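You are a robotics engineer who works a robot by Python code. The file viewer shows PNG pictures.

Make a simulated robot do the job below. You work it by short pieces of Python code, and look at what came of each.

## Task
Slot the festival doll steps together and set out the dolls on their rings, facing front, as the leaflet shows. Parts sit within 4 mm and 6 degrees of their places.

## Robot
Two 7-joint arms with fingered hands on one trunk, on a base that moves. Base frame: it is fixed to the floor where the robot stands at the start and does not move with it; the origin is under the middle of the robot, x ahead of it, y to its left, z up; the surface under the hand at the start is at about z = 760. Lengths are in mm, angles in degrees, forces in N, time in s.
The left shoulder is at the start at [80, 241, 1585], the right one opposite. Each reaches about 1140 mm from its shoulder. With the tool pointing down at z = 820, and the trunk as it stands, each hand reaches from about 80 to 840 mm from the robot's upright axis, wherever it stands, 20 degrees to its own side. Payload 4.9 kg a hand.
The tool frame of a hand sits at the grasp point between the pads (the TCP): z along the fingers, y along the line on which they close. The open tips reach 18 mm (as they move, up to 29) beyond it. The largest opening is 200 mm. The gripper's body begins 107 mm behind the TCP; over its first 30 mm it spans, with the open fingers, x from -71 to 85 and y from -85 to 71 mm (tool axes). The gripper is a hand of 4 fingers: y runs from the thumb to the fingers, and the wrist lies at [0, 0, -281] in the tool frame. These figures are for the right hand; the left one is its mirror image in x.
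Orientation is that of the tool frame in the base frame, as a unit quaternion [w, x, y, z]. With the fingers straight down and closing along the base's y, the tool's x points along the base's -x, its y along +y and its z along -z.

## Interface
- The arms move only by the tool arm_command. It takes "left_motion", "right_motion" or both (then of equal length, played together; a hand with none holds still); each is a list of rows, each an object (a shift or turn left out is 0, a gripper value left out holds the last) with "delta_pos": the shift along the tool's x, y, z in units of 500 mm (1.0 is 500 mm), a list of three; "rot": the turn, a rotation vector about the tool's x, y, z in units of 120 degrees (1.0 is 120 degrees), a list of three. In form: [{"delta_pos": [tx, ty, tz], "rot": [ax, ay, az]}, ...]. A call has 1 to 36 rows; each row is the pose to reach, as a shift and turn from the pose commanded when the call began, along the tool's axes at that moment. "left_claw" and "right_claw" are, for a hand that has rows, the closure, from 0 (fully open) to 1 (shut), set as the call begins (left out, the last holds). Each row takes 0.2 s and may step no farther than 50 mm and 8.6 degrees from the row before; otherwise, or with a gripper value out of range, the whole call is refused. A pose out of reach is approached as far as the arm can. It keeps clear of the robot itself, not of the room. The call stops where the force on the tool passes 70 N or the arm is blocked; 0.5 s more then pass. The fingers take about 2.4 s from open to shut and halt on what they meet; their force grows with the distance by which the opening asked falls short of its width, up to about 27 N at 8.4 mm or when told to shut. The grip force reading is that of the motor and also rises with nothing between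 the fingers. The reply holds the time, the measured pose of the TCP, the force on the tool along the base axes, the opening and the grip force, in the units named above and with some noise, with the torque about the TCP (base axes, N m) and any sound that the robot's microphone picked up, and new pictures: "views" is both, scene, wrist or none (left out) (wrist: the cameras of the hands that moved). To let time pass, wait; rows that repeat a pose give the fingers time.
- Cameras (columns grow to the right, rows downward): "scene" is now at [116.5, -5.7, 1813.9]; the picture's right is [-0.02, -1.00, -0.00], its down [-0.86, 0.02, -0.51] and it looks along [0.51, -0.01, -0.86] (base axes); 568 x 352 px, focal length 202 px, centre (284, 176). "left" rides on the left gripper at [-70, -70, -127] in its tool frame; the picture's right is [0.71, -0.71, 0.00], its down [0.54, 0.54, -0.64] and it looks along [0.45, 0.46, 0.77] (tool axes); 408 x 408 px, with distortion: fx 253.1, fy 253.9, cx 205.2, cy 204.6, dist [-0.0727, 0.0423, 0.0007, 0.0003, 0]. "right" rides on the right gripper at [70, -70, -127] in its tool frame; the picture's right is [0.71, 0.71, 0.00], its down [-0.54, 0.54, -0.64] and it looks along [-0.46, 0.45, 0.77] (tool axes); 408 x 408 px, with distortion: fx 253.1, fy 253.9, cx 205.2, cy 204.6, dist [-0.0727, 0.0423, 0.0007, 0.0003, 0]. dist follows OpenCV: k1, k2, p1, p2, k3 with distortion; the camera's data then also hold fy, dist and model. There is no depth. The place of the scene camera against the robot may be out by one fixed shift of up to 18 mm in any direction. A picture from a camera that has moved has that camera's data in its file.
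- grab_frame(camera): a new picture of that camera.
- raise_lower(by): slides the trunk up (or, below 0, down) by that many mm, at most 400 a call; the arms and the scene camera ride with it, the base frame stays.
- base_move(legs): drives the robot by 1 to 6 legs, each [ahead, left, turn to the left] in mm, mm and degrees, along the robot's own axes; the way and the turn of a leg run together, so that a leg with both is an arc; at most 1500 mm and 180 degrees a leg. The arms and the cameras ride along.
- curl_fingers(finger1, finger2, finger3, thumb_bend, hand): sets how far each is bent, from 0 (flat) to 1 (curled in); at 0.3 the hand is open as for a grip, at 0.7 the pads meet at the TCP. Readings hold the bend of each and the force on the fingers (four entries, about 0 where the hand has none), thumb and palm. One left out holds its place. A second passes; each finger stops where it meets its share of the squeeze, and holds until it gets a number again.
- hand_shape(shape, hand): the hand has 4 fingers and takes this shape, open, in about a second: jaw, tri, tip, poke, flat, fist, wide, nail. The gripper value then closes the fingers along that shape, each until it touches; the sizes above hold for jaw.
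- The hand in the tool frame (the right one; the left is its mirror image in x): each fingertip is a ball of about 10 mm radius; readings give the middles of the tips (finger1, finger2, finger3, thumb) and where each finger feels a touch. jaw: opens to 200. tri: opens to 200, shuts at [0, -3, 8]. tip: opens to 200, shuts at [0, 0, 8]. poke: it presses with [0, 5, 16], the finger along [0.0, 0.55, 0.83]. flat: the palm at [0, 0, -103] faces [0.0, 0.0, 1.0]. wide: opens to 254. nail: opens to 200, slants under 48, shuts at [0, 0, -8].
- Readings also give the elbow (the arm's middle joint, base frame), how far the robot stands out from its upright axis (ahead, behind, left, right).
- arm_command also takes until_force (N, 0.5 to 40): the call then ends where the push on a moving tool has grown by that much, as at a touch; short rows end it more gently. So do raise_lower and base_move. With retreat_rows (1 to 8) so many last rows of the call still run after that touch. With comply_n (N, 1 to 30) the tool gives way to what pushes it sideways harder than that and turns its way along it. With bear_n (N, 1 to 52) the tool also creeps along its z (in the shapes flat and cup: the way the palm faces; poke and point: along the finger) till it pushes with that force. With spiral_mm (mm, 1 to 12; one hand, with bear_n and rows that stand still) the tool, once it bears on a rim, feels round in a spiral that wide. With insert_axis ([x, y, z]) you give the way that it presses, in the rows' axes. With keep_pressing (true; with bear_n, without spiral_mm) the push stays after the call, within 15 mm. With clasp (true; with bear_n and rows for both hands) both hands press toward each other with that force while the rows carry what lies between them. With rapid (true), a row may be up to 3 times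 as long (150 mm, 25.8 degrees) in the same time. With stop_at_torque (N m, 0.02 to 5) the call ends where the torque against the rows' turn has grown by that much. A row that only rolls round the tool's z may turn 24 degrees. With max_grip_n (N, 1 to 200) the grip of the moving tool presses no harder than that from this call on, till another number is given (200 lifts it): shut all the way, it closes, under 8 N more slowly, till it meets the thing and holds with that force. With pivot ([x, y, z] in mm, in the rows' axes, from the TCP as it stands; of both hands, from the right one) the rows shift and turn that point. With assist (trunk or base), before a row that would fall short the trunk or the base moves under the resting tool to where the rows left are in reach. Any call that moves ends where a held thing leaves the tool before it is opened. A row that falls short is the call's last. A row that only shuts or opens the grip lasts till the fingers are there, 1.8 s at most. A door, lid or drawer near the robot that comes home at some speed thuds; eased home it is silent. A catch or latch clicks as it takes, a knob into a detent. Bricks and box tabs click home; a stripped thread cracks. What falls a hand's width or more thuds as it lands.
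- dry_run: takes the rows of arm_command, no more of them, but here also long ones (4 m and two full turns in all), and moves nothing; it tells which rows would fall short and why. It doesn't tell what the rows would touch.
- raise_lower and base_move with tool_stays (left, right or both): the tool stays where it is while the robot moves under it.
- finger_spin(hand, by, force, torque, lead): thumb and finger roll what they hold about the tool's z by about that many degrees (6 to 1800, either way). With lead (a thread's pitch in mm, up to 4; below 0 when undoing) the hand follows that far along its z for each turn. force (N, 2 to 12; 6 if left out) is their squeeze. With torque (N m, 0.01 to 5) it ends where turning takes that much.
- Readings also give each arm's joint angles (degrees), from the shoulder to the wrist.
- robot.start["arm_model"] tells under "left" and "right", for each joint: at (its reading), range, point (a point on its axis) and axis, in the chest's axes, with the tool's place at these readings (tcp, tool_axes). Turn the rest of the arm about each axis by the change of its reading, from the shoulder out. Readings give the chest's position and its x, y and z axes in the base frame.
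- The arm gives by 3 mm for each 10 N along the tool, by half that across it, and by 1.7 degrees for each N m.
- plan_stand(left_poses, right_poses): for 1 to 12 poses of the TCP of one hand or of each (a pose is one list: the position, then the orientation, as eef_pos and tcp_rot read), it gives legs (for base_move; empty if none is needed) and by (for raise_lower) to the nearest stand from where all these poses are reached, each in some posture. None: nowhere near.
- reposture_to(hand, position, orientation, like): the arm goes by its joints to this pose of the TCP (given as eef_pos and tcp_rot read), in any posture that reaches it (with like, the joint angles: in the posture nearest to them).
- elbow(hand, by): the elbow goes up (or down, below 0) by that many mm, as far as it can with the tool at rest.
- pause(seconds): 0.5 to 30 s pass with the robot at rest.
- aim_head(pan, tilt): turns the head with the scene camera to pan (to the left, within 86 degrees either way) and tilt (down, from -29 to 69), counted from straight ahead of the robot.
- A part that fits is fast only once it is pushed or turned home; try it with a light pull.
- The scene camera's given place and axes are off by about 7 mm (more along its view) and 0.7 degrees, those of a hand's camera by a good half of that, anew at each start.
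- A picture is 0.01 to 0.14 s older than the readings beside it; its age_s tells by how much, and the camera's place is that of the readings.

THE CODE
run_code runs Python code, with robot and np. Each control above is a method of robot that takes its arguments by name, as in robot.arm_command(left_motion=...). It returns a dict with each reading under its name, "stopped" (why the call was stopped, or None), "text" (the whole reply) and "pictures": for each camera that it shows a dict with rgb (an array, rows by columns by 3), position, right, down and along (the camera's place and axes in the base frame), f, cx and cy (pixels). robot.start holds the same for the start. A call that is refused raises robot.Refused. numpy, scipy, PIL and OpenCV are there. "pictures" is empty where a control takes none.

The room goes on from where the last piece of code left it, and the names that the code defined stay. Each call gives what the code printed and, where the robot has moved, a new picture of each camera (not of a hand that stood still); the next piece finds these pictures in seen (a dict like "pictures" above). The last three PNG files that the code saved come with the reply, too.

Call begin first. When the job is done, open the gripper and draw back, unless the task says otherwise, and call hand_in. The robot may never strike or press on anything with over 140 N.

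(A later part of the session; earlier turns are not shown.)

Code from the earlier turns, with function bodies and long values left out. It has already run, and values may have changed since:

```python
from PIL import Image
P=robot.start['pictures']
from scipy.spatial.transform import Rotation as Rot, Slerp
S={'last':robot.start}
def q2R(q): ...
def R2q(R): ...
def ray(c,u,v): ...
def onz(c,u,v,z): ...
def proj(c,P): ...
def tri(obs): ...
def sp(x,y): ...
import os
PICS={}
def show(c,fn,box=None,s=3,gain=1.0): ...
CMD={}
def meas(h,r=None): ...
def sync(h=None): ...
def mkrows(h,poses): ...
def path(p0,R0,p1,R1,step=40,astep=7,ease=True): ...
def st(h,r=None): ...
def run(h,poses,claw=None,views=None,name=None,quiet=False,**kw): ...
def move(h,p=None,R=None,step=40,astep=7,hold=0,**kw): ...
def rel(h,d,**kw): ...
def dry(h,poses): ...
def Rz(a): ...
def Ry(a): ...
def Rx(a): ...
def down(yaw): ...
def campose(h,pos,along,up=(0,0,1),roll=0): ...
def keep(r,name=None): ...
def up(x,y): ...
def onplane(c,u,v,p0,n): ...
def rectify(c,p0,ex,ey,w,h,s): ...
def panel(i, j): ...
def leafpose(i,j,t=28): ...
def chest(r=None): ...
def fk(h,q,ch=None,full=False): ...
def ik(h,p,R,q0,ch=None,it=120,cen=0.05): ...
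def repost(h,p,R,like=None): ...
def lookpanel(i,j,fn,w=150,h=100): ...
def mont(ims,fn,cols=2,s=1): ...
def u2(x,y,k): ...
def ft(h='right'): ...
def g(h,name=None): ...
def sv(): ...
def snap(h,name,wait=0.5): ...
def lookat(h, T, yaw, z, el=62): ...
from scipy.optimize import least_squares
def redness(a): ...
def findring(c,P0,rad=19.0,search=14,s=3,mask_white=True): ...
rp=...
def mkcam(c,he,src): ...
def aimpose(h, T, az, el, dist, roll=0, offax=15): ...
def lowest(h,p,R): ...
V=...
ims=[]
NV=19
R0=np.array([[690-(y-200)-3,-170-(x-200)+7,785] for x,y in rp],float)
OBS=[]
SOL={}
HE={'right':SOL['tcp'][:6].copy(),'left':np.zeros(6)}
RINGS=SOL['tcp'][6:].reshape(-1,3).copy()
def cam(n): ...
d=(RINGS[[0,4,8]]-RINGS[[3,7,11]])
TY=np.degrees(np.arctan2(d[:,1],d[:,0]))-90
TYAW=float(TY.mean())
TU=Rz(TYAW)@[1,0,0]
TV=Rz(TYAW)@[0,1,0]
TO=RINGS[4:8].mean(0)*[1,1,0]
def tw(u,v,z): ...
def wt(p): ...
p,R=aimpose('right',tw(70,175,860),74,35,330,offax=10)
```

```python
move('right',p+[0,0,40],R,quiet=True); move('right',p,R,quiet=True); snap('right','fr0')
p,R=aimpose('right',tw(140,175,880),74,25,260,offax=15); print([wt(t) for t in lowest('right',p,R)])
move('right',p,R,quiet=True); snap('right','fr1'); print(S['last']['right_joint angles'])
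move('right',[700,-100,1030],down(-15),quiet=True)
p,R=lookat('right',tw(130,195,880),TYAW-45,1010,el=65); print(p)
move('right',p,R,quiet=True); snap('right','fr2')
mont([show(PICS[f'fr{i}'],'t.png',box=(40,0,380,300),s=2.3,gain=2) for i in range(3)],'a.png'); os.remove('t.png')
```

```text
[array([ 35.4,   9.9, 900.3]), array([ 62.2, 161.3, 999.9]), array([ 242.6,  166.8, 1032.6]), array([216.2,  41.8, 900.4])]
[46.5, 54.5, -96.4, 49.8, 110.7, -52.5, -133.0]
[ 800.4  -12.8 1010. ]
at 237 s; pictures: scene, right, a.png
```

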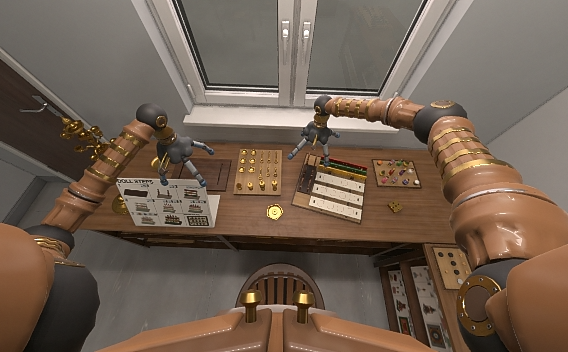

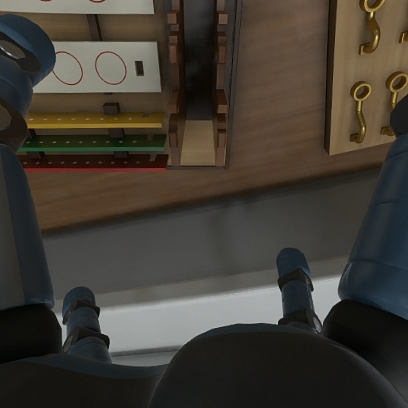

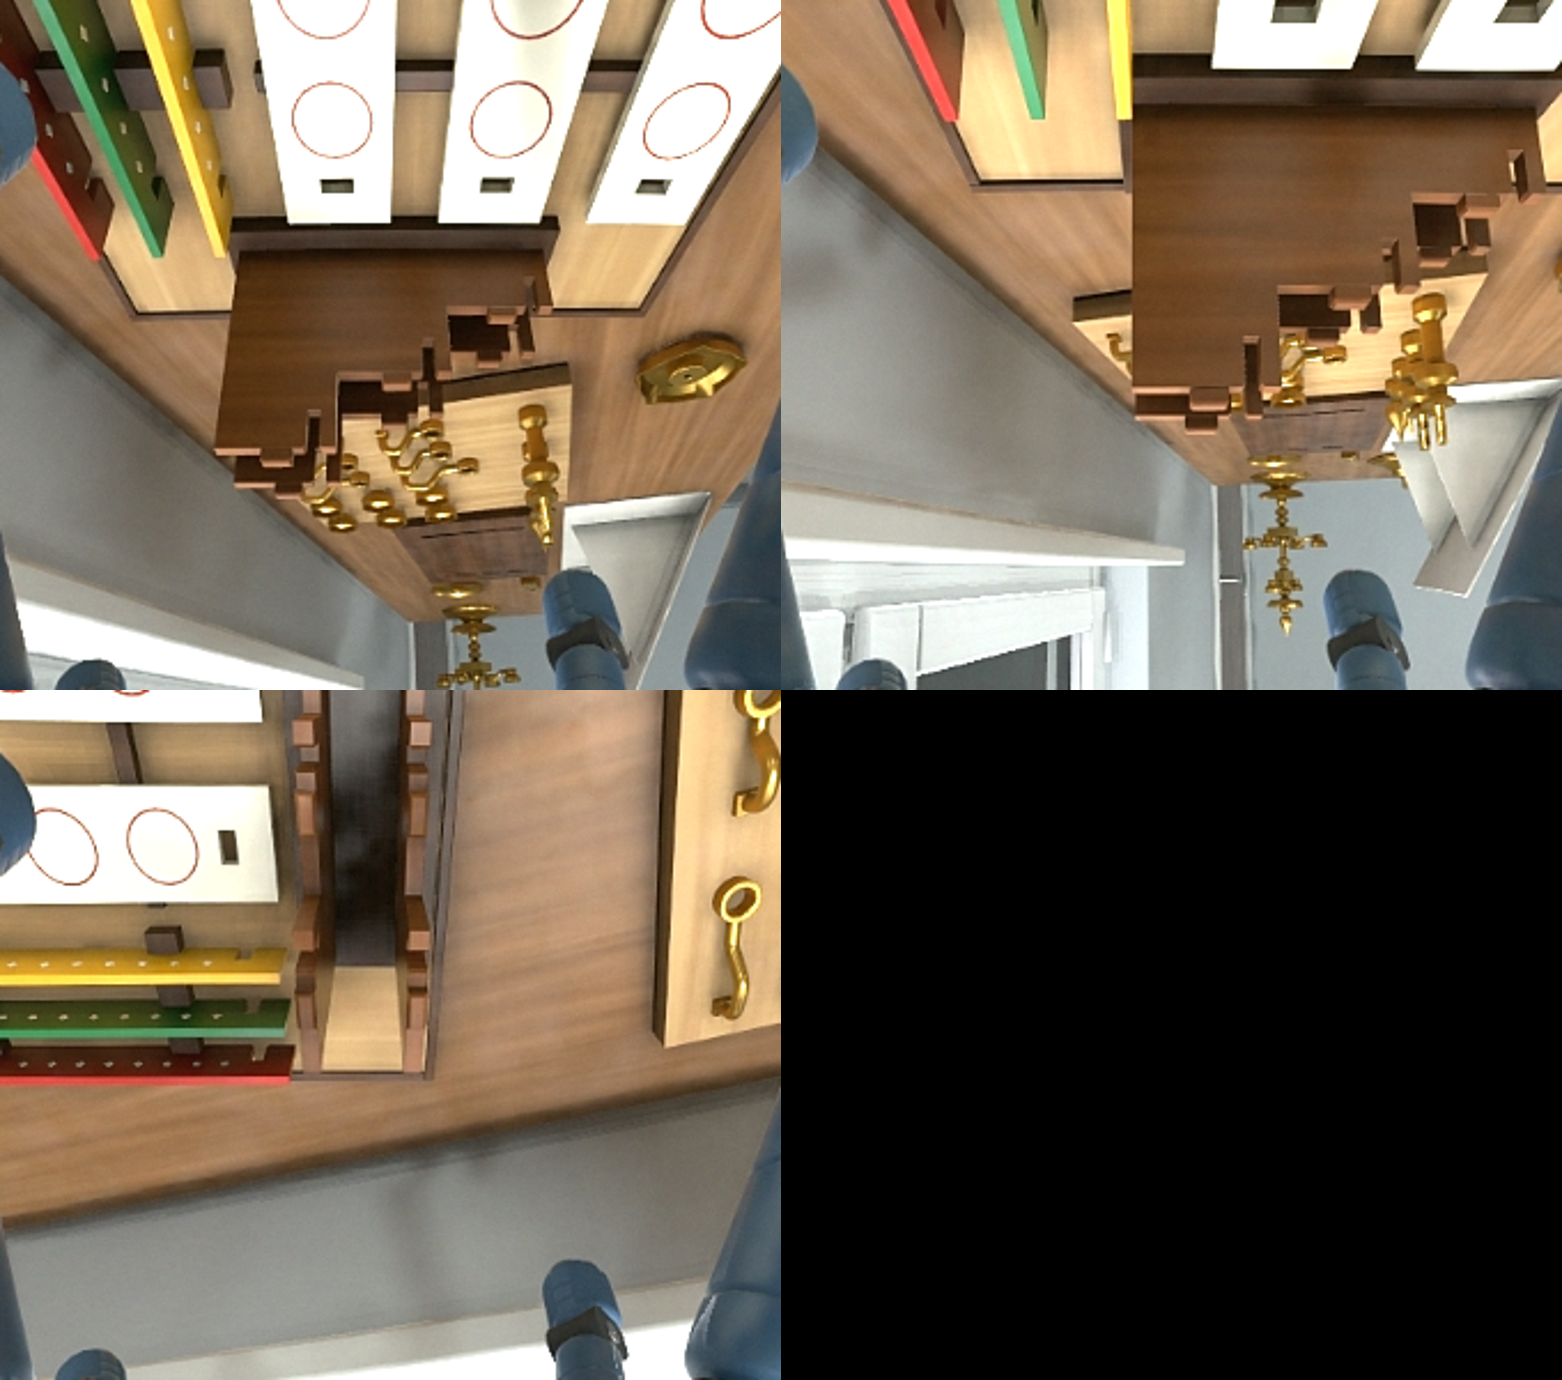

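```python
from PIL import ImageDraw
def u3(x,y): return (40+x/2.3-0.5,y/2.3-0.5)
a,b,c3=cam('fr0'),cam('fr1'),cam('fr2')
for n,o in dict(topback=[(a,*u3(216,448)),(b,*u3(351,388)),(c3,*u3(301,1071-690))],topfront=[(a,*u3(333,448)),(b,*u3(1277-782,388))],inner=[(a,*u3(337,374)),(b,*u3(1279-782,286))],far=[(a,*u3(235,483)),(b,*u3(1135-782,414)),(c3,*u3(407,1072-690))]).items():
    p,e=tri(o); print(n,wt(p),e)
def grid(c,W,ax,val,r0,r1,s=5,gain=1.5,tick=10,gamma=1.0,flipx=False,lines=True):
    # W maps local (a,b,c) to world; ax: 'v' plane (x=u,y=z), 'u' plane (x=v,y=z), 'z' plane (x=-v,y=u)
    def L(x,y):
        return {'v':(x,val,y),'u':(val,x,y),'z':(y,x,val)}[ax]
    sx=-1 if (ax in 'zu')!=flipx else 1
    cx=(r0[0]+r0[1])/2;cy=(r1[0]+r1[1])/2;p0=W(*L(cx,cy));ex=(W(*L(cx+1,cy))-p0)*sx;ey=p0-W(*L(cx,cy+1))
    w=r0[1]-r0[0];h=r1[1]-r1[0]
    A=rectify(c,p0,ex,ey,w,h,s).astype(float); A=np.clip(255*(A*gain/255)**gamma,0,255).astype(np.uint8)
    im=Image.fromarray(A);D=ImageDraw.Draw(im,'RGBA')
    for x in np.arange(np.ceil(r0[0]/tick)*tick,r0[1],tick):
        X=(w/2+sx*(x-cx))*s-0.5; D.line([(X,0),(X,im.height if lines else 8)],fill=(0,255,255,60 if lines else 255)); D.text((X+1,0),f'{x:g}',fill=(0,255,255,255))
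    for y in np.arange(np.ceil(r1[0]/tick)*tick,r1[1],tick):
        Y=(h/2-(y-cy))*s-0.5; D.line([(0,Y),(im.width if lines else 8,Y)],fill=(0,255,255,60 if lines else 255)); D.text((0,Y+1),f'{y:g}',fill=(0,255,255,255))
    return im
```

```text
topback [147.9 167.9 915.8] [0.2, 0.7, 0.6]
topfront [ 88.8 172.8 914.5] [0.3, 0.3]
inner [ 87.1 168.5 871.5] [0.2, 0.2]
far [149.  214.6 914.4] [0.5, 0.6, 0.4]
at 237 s; pictures: none, as the robot has not moved
```

```python
grid(b,tw,'v',168.8,(-50,170),(765,935),s=6,gain=2.2,gamma=0.8).save('a.png')
mont([grid(c3,tw,'z',915,(150,240),(70,170),s=6,gain=2,gamma=0.8),grid(c3,tw,'z',871,(150,240),(20,120),s=6,gain=2,gamma=0.8)],'b.png')
```

```text
at 237 s; pictures: a.png, b.png
```

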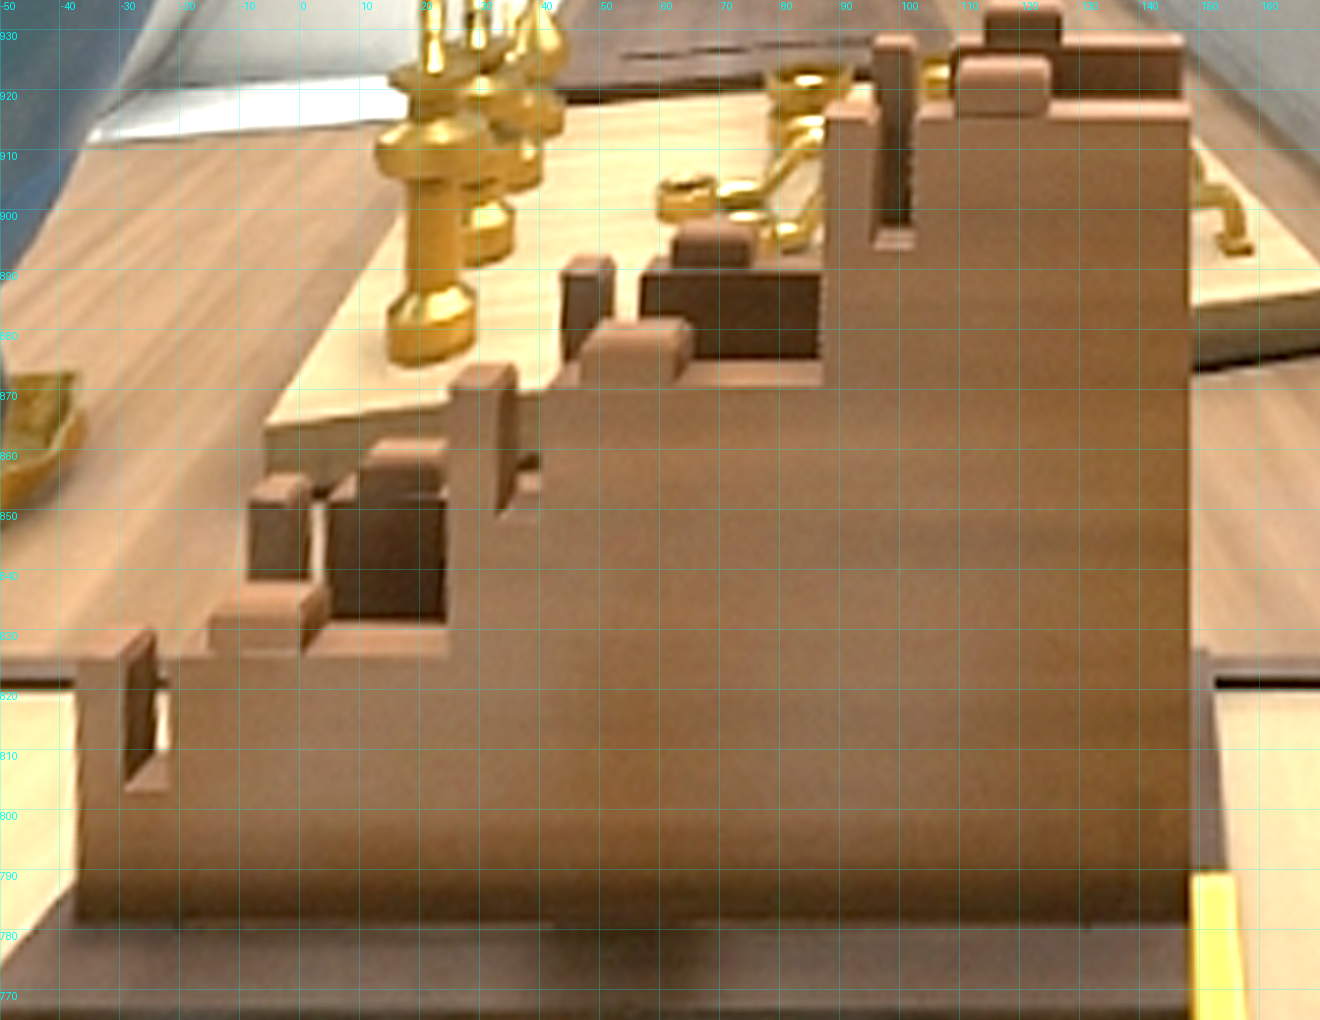

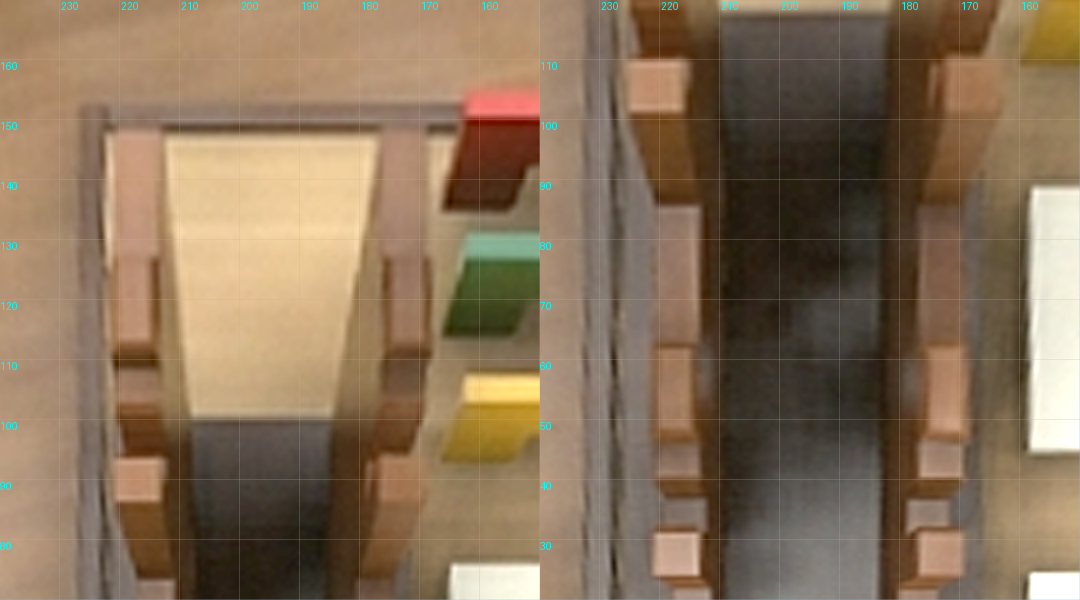

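```python
grid(cam('tr17'),tw,'z',785.3,(-160,170),(-40,130),s=4.5,gain=1.2).save('a.png')
a,b,c3=cam('tr6'),cam('tr18'),cam('tr2')
for n,o in dict(yL=[(a,950-816,464-408),(b,307,240),(c3,936-816,199)],).items():
    p,e=tri(o); print(n,wt(p),e)
mont([grid(cam('tr6'),tw,'z',815,(-160,170),(115,235),s=4.5,gain=1.5),grid(cam('tr2'),tw,'z',815,(-160,170),(115,235),s=4.5,gain=1.5)],'b.png',cols=1)
```

```text
yL [142.9 160.5 774. ] [10.5, 12.6, 14.1]
at 237 s; pictures: a.png, b.png
```

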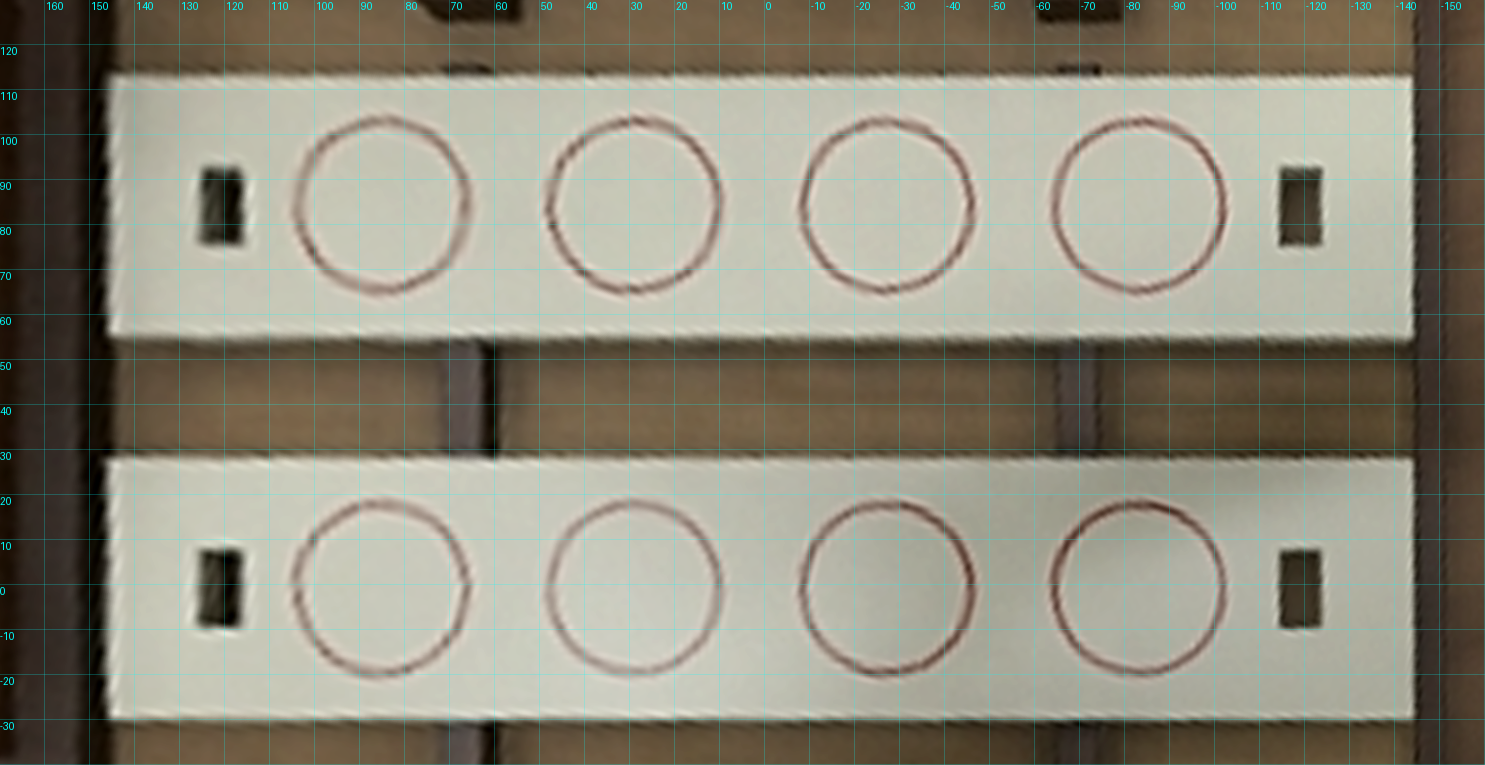

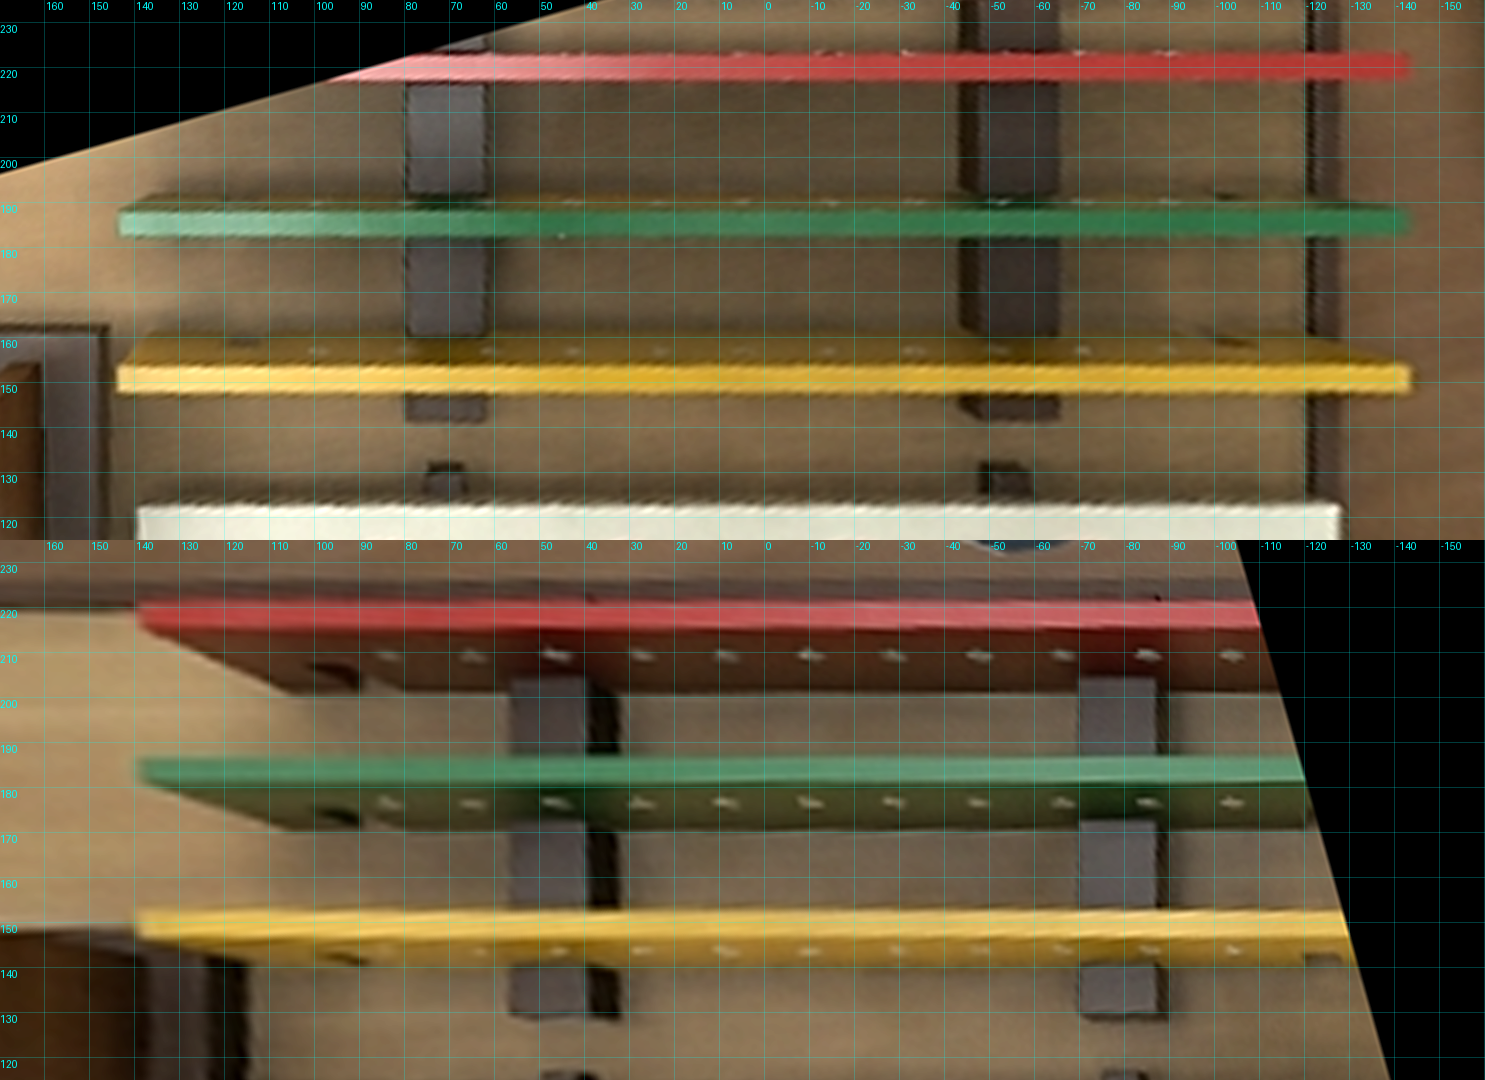

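```python
move('right',[700,-150,1030],down(-45),quiet=True)
print(S['last']['right_joint angles'],S['last']['right_elbow'],S['last']['left_joint angles'])
pl=np.array([330,560,1000.])
print(dry('left',[(np.array([330,560,1120.]),down(-135)),(pl,down(-135))]))
q,e,m,el=ik('left',pl,down(-135),[0,0,0,120,0,-100,-40]); print(q,e,m,el)
for n in ('hl_scene','b1_scene','h0_scene'): print(n,PICS[n]['position'])
show(PICS['b1_scene'],'a.png',box=(110,110,280,250),s=5)
```

```text
[46.8, 79.9, -122.0, 89.4, 78.4, -58.2, 4.0] [434.4, -385.8, 1534.4] [77.3, 50.4, -91.1, 108.9, 51.9, -101.0, -17.4]
every row is in reach
left fingertips at the last pose, as now bent (base frame): [[251.0, 483.0, 992.0], [407.0, 483.0, 992.0], [407.0, 639.0, 992.0], [251.0, 639.0, 992.0]]
[  -6.   -27.2   29.1  128.6   13.1 -104.   -62.2] 1.3411999758115273e-13 11.044936244860011 [ -59.3  430.1 1220.2]
hl_scene [  79.3   71.5 1820.5]
b1_scene [ 113.4  457.4 1961.5]
h0_scene [ 115.4   -4.  1812.9]
at 239 s; pictures: scene, right, a.png
```

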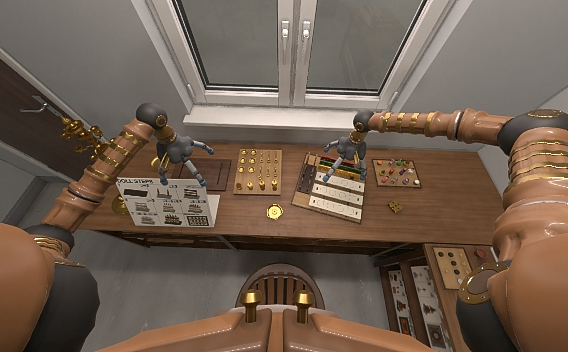

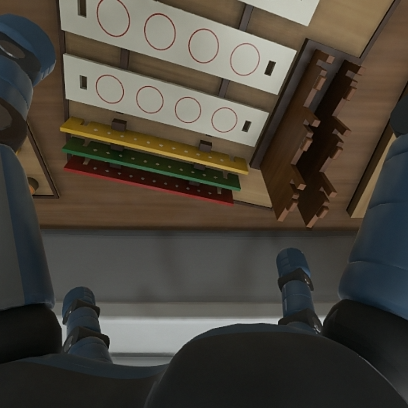

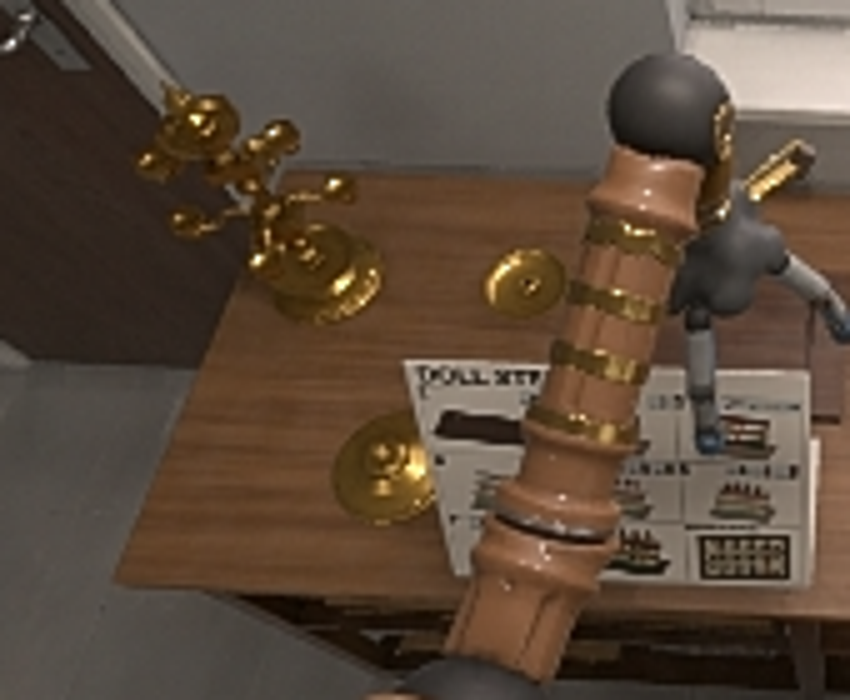

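```python
def drive(x,y,th=0.0,**kw):
    bx,by,bh=S['last']['robot x, y, heading']; d=Rz(-bh)@np.array([x-bx,y-by,0])
    r=keep(robot.base_move(legs=[[float(d[0]),float(d[1]),float(th-bh) if abs(th-bh)>0.4 else 0.0]],**kw)); 
    r2=keep(robot.pause(seconds=0.5)); sync()
    print('base',r2['robot x, y, heading'],r['stopped'],'L',meas('left')[0],'R',meas('right')[0]); return r
def trunk(z):
    r=keep(robot.raise_lower(by=float(z-S['last']['chest position'][2]))); keep(robot.pause(seconds=0.5)); sync(); print('chest',S['last']['chest position'],r['stopped'],'L',meas('left')[0],'R',meas('right')[0])
drive(40,-130)
rel('right',[0,0,80],quiet=True); trunk(1554)
DT=[800,-545,790]
ims=[]
for k,yaw in enumerate((-45,-135,-225)):
    p,R=lookat('right',DT,yaw,950 if yaw!=-225 else 1010,el=62); print(p)
    if yaw==-225: p[0]=min(p[0],830)
    move('right',p,R,quiet=True); c=snap('right',f'dl{k}'); ims.append(show(c,'t.png',box=(40,0,380,270),s=2.3,gain=1.4))
    print(st('right')[:90],S['last']['right_joint angles'])
mont(ims,'a.png'); os.remove('t.png')
```

```text
base [38.3, -133.0, 0.3] None L [ 612.9  271.8 1119.6] R [ 708.5 -429.5 1028.7]
chest [44.0, -132.3, 1555.7] None L [ 613.   271.3 1042.7] R [ 708.4 -431.  1030.2]
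[ 746.2 -545.   950. ]
right t=246.9 p=[ 748.7 -544.8  946.8] err=[ 2.5  0.2 -3.2] aerr=[0.1 0.1 0.2] F=[-0.6, -0 [51.2, 79.2, -120.3, 77.4, 84.8, -58.0, -14.2]
[ 800.  -491.2  950. ]
right t=250.9 p=[ 800.3 -489.4  947.9] err=[ 0.3  1.8 -2.1] aerr=[ 0.2 -0.2  0.2] F=[-0.2, [43.0, 75.8, -114.6, 68.5, 84.7, -61.9, 75.0]
[ 885.7 -545.2 1010. ]
right t=254.7 p=[ 830.8 -544.5 1010.3] err=[0.8 0.7 0.3] aerr=[0.3 0.1 0.1] F=[0.0, -0.5,  [44.4, 79.0, -110.6, 63.9, 89.0, -66.6, 157.0]
at 255 s; pictures: scene, right, left, a.png
```

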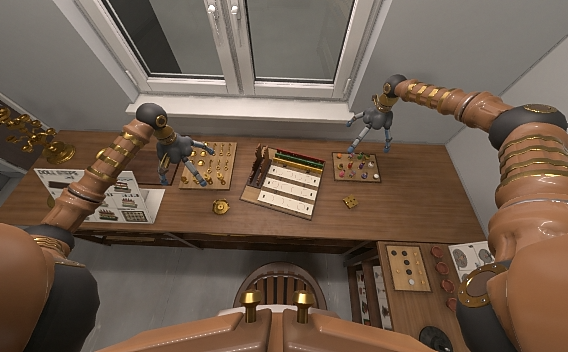

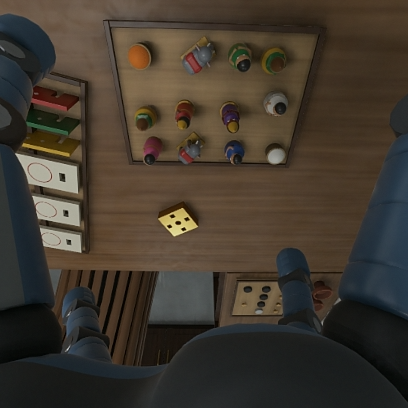

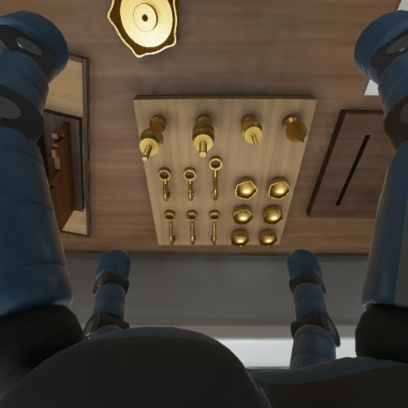

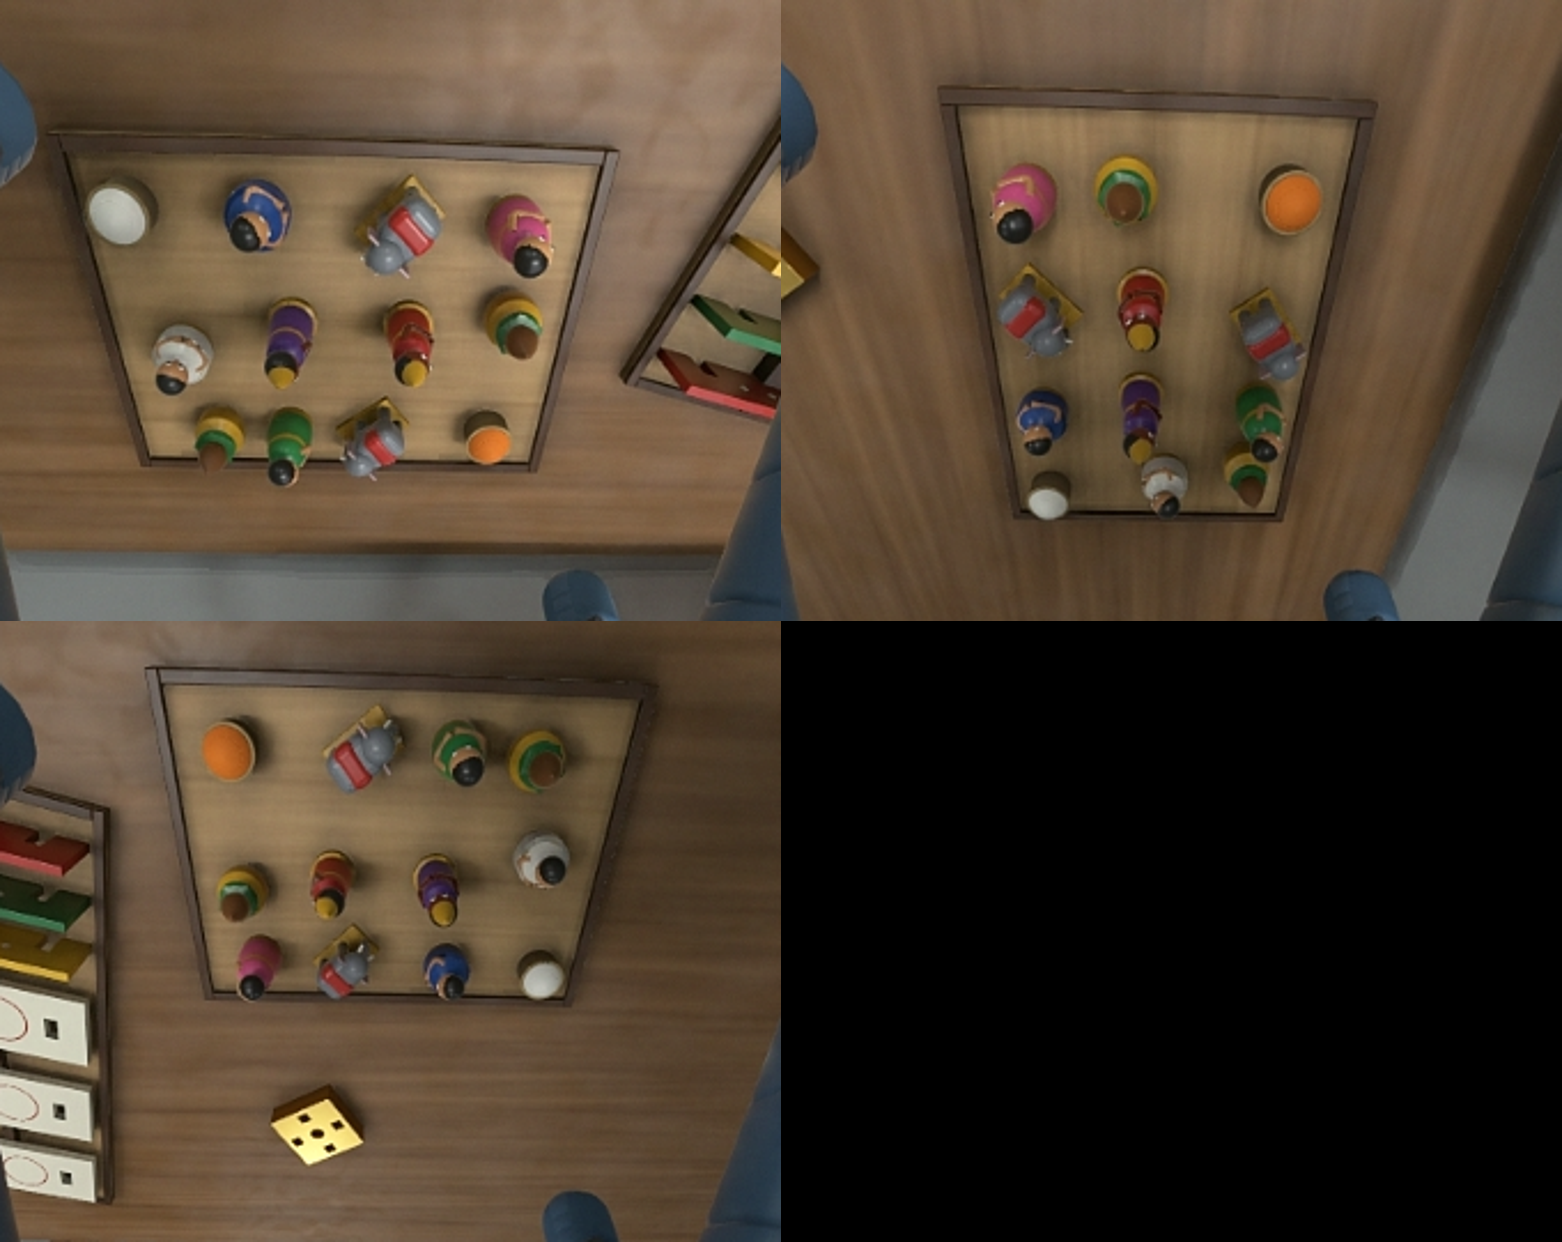

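```python
def ringcheck(n):
    c=cam(n); D=[]
    for P0 in RINGS:
        Q,sc,rad,ok=findring(c,P0,rad=18.7); uv=proj(c,Q)[0]
        if sc>0.012 and ok>0.9 and 14<uv[1] and abs(rad-18.7)<0.6: D.append(Q-P0)
    D=np.array(D); print(n,len(D),'mean',np.round(D.mean(0),2).tolist(),'sd',np.round(D.std(0),2).tolist())
move('right',[700,-400,1030],down(-135),quiet=True)
move('right',[610,-200,1010],down(-45),quiet=True); snap('right','od0'); ringcheck('od0')
move('right',[600,-640,1030],down(-45),quiet=True)
keep(robot.hand_shape(shape='tip',hand='left')); move('left',claw=0,hold=1,quiet=True)
T=[640,-185,785]
VL=[(np.array([580,-100,1030.]),down(-135)),(np.array([590,-240,1010.]),down(-135)),aimpose('left',T,0,80,360),aimpose('left',T,0,45,400),aimpose('left',T,-50,60,400),aimpose('left',T,-90,50,440),aimpose('left',T,-90,82,360),aimpose('left',T,-130,70,380),aimpose('left',T,50,70,380),aimpose('left',T,90,75,380)]
q=S['last']['left_joint angles']
for p,R in VL:
    q,e,m,el=ik('left',p,R,q); t=lowest('left',p,R); print(p,q,round(e,1),round(m),t[t[:,2].argmin()])
```

```text
od0 12 mean [-0.1, -0.15, 0.0] sd [0.07, 0.08, 0.0]
[ 580. -100. 1030.] [  32.5   67.3 -105.6  109.5   63.2  -84.1   36.3] 0.0 31 [ 502.3  -22.1 1021.2]
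[ 590. -240. 1010.] [ 12.9  64.9 -99.9  94.4  64.  -83.   40. ] 0.0 32 [ 512.3 -162.1 1001.2]
[ 641.  -186.3  992.5] [ 13.4  64.1 -95.3  76.1  79.4 -85.9  19.2] 0.0 29 [ 714.  -264.   964.5]
[ 493.6 -186.3  983.8] [  21.4   59.3 -116.3  118.4   31.7  -90.6   61.7] 0.0 24 [ 423.4 -108.4  949.3]
[ 581.2 -116.9 1015. ] [  33.8   64.4 -106.4  110.4   57.5  -80.9  -13.2] 0.0 34 [591.5  -8.1 999.7]
[ 638.7  -30.7 1026.5] [  49.4   60.5 -100.8  105.8   66.3  -76.   -76.7] 0.0 39 [716.6  42.1 998.2]
[ 638.7 -193.3  992.3] [   4.4   69.5 -103.9   79.9   68.5  -90.5  -54.2] 0.0 24 [ 561.  -265.2  961.8]
[ 665.9 -152.1 1008.3] [  19.4   68.4 -102.6   91.7   63.3  -82.   -97.7] 0.0 33 [ 557.1 -161.   993.4]
[ 614.1 -217.9 1008.3] [ 17.9  59.8 -94.4  92.1  63.8 -84.5  80.6] 0.0 31 [ 722.9 -209.   993.4]
[ 641.3 -207.2 1011.1] [ 23.2  50.9 -86.5  94.   55.  -86.  112.4] 0.0 29 [ 719.  -132.1  989.6]
at 268 s; pictures: scene, right
```

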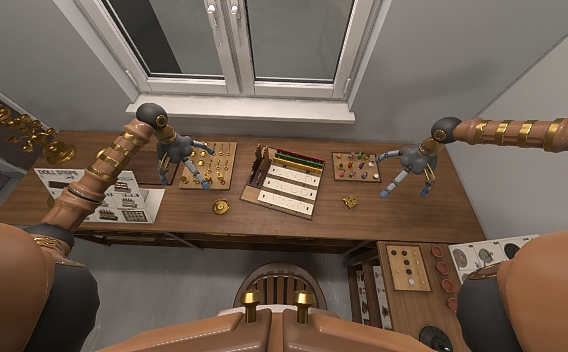

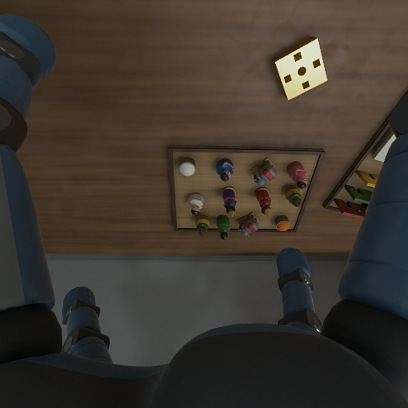

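```python
for k,(p,R) in enumerate(VL):
    r=move('left',p,R,quiet=True)
    if r['stopped']: break
    snap('left',f'cl{k}')
OL=[]
for k in range(len(VL)):
    c=cam(f'cl{k}')
    for i,P0 in enumerate(RINGS):
        Q,sc,rad,ok=findring(c,P0,rad=18.7); uv=proj(c,Q)[0]
        if sc>0.012 and ok>0.9 and 14<uv[1] and abs(rad-18.7)<0.6: OL.append((f'cl{k}',i,uv))
def res(x):
    cams={n:mkcam(PICS[n],x[:6],'tcp') for n in set(o[0] for o in OL)}
    return np.concatenate([proj(cams[n],RINGS[i])[0]-uv for n,i,uv in OL])
s_=least_squares(res,np.zeros(6),loss='soft_l1',f_scale=0.5); f=s_.fun.reshape(-1,2)
print(len(OL),np.round(s_.x,2).tolist(),np.sqrt(np.mean(f**2)))
print([np.round(f[[o[0]==f'cl{k}' for o in OL]].mean(0),1).tolist() for k in range(len(VL))])
HE['left']=s_.x.copy()
move('left',[560,-50,1040],down(-135),quiet=True); print(st('left'),S['last']['left_joint angles'])
```

```text
!! large error 5.085272854036444 time_s: 273.0
left_eef_pos: [590.5, -236.9, 1006.0]
left_tcp_rot: [-0.003, 0.925, 0.381, 0.0]
left_force: [-0.2, -0.9, -0.3]
left_ft_torque: [-0.01, -0.02, 0.0]
left_gripper_width: 199.6
left_finger_f
!! large error 42.97951912380465 time_s: 291.8
left_eef_pos: [640.1, -183.8, 1005.3]
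left_tcp_rot: [0.033, -0.052, 0.998, -0.028]
left_force: [0.1, 0.0, -0.3]
left_ft_torque: [0.02, 0.01, 0.03]
left_gripper_width: 199.6
left_finger_f
!! large error 50.85409244072615 time_s: 294.7
left_eef_pos: [628.7, -158.0, 1009.1]
left_tcp_rot: [0.081, -0.387, 0.918, -0.032]
left_force: [-0.1, 0.1, 1.1]
left_ft_torque: [-0.02, 0.01, -0.01]
left_gripper_width: 199.6
left_finger
101 [-3.21, 1.23, 2.37, 0.23, 0.29, 0.08] 0.47849806605762507
[[-0.8, -0.0], [-0.1, 0.3], [-0.6, -0.1], [0.6, -0.3], [0.6, 0.2], [0.3, -0.8], [0.3, 0.1], [-0.1, 0.6], [0.8, -0.2], [-0.7, -0.1]]
!! large error 173.02534496425662 time_s: 298.8
left_eef_pos: [517.2, -217.3, 1029.2]
left_tcp_rot: [0.025, 0.16, 0.987, -0.01]
left_force: [0.0, -0.3, 0.6]
left_ft_torque: [0.0, -0.01, 0.01]
left_gripper_width: 199.6
left_finger_forc
left t=298.8 p=[ 517.2 -217.3 1029.2] err=[ -42.8 -167.3  -10.8] aerr=[ -3.7  -0.  116.6] F=[0.0, -0.3, 0.6] T=[0.0, -0.01, 0.01] w=199.6 ff=0.0 stop=None [-10.6, 109.3, -146.7, 112.3, 84.2, -30.9, -171.1]
at 299 s; pictures: scene, left
```

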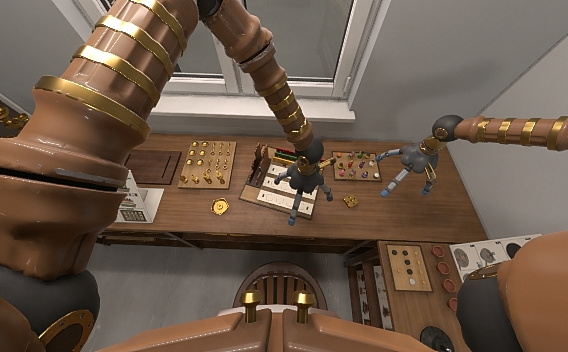

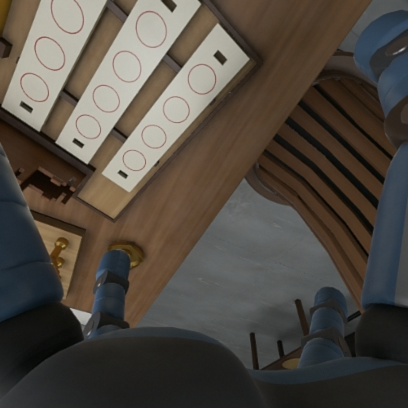

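```python
class Abort(Exception): pass
def run(h,poses,claw=None,views=None,name=None,quiet=False,check=True,tol=12,**kw):
    r=None
    for i in range(0,len(poses),36):
        ch=poses[i:i+36]; a={h+'_motion':mkrows(h,ch)}
        big=np.linalg.norm(np.array(ch[-1][0])-CMD[h][0])>15 or Rot.from_matrix(ch[-1][1]@CMD[h][1].T).magnitude()>0.08 or len(ch)>12
        if check and big:
            t=robot.dry_run(**a)['text']
            if 'every row is in reach' not in t: raise Abort(t)
        if claw is not None: a[h+'_claw']=float(claw)
        if i+36>=len(poses) and (views or name): a['views']=views or 'wrist'
        r=keep(robot.arm_command(**a,**kw),name)
        CMD[h]=(np.array(ch[-1][0],float),ch[-1][1])
        if r['stopped'] or 'bear_n' in kw or 'comply_n' in kw:
            if not quiet or r['stopped']: print(st(h))
            sync(h)
            if r['stopped'] and not any(k in kw for k in ('until_force','bear_n','comply_n','stop_at_torque')): raise Abort(r['stopped'])
            if r['stopped'] or i+36>=len(poses): return r
            continue
        e=np.linalg.norm(meas(h)[0]-CMD[h][0])
        if e>tol: print(st(h)); sync(h); raise Abort(f'large error {e}')
    if not quiet: print(st(h))
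    return r
sync()
trunk(1680)
pp=np.array([520,150,1140.])
q,e,m,el=ik('left',pp,down(-135),[0,10,0,100,0,-90,-40]); print(q,e,m,el)
repost('left',pp,down(-135),q)
```

```text
chest [44.2, -136.5, 1678.1] None L [ 516.1 -218.  1161.1] R [ 599.4 -639.8 1158.8]
[   3.4   -0.6    2.2  124.1    0.1 -115.   -50.9] 49.76383291888766 0.0 [ 154.3  112.5 1230.7]
Traceback (most recent call last):
  File "code40", line 29, in <module>
    repost('left',pp,down(-135),q)
    ~~~~~~^^^^^^^^^^^^^^^^^^^^^^^^
  File "code12", line 4, in repost
    r=keep(robot.reposture_to(hand=h,position=[float(x) for x in p],orientation=R2q(R),**kw)); CMD[h]=(np.array(p,float),R)
           ~~~~~~~~~~~~~~~~~~^^^^^^^^^^^^^^^^^^^^^^^^^^^^^^^^^^^^^^^^^^^^^^^^^^^^^^^^^^^^^^^
Refused: it found no way there; nothing moved
at 301 s; pictures: scene, right, left
```

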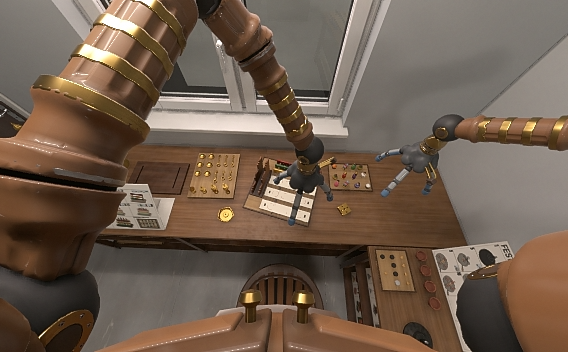

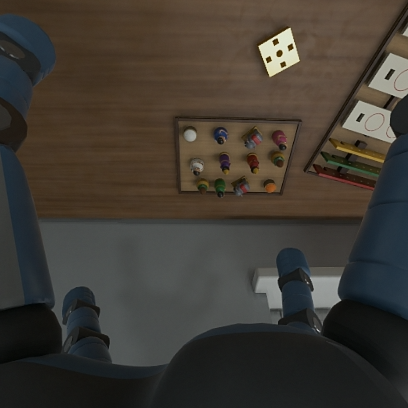

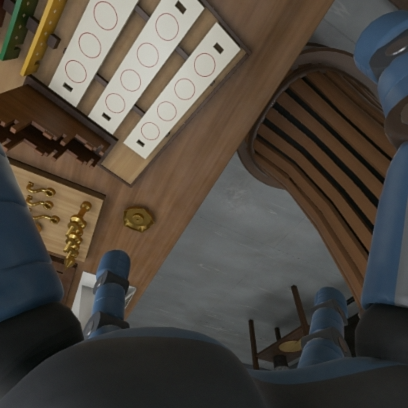

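```python
move('left',[530,-150,1150],down(40)); print(S['last']['left_joint angles'])
move('left',[540,0,1130],down(130)); print(S['last']['left_joint angles'])
move('left',[540,200,1120],down(200)); print(S['last']['left_joint angles'],S['last']['left_elbow'])
```

```text
left t=304.5 p=[ 529.9 -147.9 1149.5] err=[-0.1  2.1 -0.5] aerr=[ 0.2 -0.2 -0.2] F=[0.6, 0.2, -0.5] T=[0.0, -0.04, 0.02] w=199.6 ff=0.1 stop=None
[13.4, 93.5, -128.0, 113.6, 75.9, -54.0, -126.7]
left t=307.9 p=[ 542.4    1.4 1129.9] err=[ 2.4  1.4 -0.1] aerr=[ 0.2 -0.1  0. ] F=[-0.4, -0.5, -1.3] T=[0.0, -0.02, -0.02] w=199.6 ff=0.1 stop=None
[37.5, 86.7, -126.2, 119.3, 66.9, -61.0, -51.2]
left t=311.3 p=[ 540.5  203.1 1116.9] err=[ 0.5  3.1 -3.1] aerr=[-0.2 -0.2  0. ] F=[0.4, 0.2, 0.5] T=[0.01, -0.02, 0.0] w=199.6 ff=0.0 stop=None
[65.3, 84.0, -126.2, 118.5, 64.9, -61.9, -8.8] [329.9, 496.3, 1609.7]
at 311 s; pictures: scene, left
```

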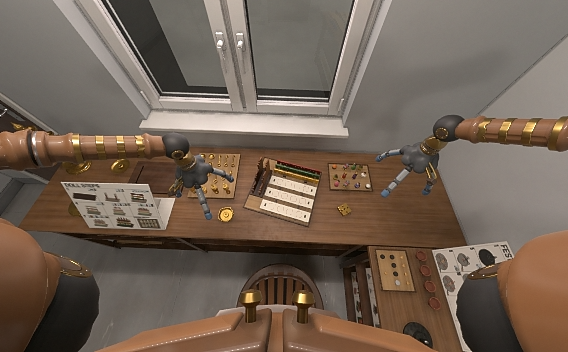

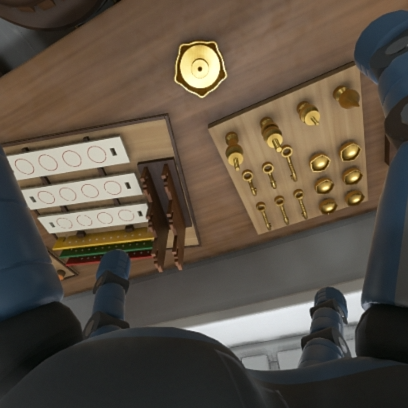

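```python
c=PICS['b1_scene']; print('left wall',onz(c,78,184,0),onz(c,20,252,0),onz(c,140,183,0)); print('lamp',onz(c,176,165,760))
c=P['scene']; print('side table',onz(c,396,236,740),onz(c,425,345,740),onz(c,362,262,0),onz(c,372,330,0))
keep(robot.hand_shape(shape='jaw',hand='left'))
move('left',[340,330,1140],down(-135),claw=0.8); print(S['last']['left_joint angles'],S['last']['left_elbow'],S['last']['stands out'])
move('right',[680,-300,1160],down(-45)); print(S['last']['right_joint angles'],S['last']['right_elbow'])
```

```text
left wall [1110.  2713.8    0. ] [ 404.4 2881.8    0. ] [1130.3 2042.5    0. ]
lamp [ 882.3 1226.9  760. ]
side table [ 371.5 -596.1  740. ] [ -72.4 -580.9  740. ] [ 341.4 -655.7    0. ] [-111.3 -628.7    0. ]
left t=314.3 p=[ 340.7  331.8 1141.2] err=[0.7 1.8 1.2] aerr=[-0.1  0.1 -0.1] F=[-0.3, 0.1, 0.4] T=[0.03, 0.0, -0.02] w=72.5 ff=0.0 stop=None
[97.7, 91.7, -136.6, 135.1, 54.3, -57.5, 2.0] [82.2, 554.4, 1663.6] [678.0, 300.0, 770.0, 735.0]
right t=317.9 p=[ 678.8 -299.  1162. ] err=[-1.2  1.   2. ] aerr=[-0.1 -0.1 -0. ] F=[0.5, -0.2, -0.7] T=[-0.02, 0.03, -0.01] w=198.8 ff=0.1 stop=None
[37.0, 89.2, -120.8, 101.6, 82.0, -59.9, 22.4] [499.4, -609.8, 1654.7]
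at 318 s; pictures: scene, right, left
```

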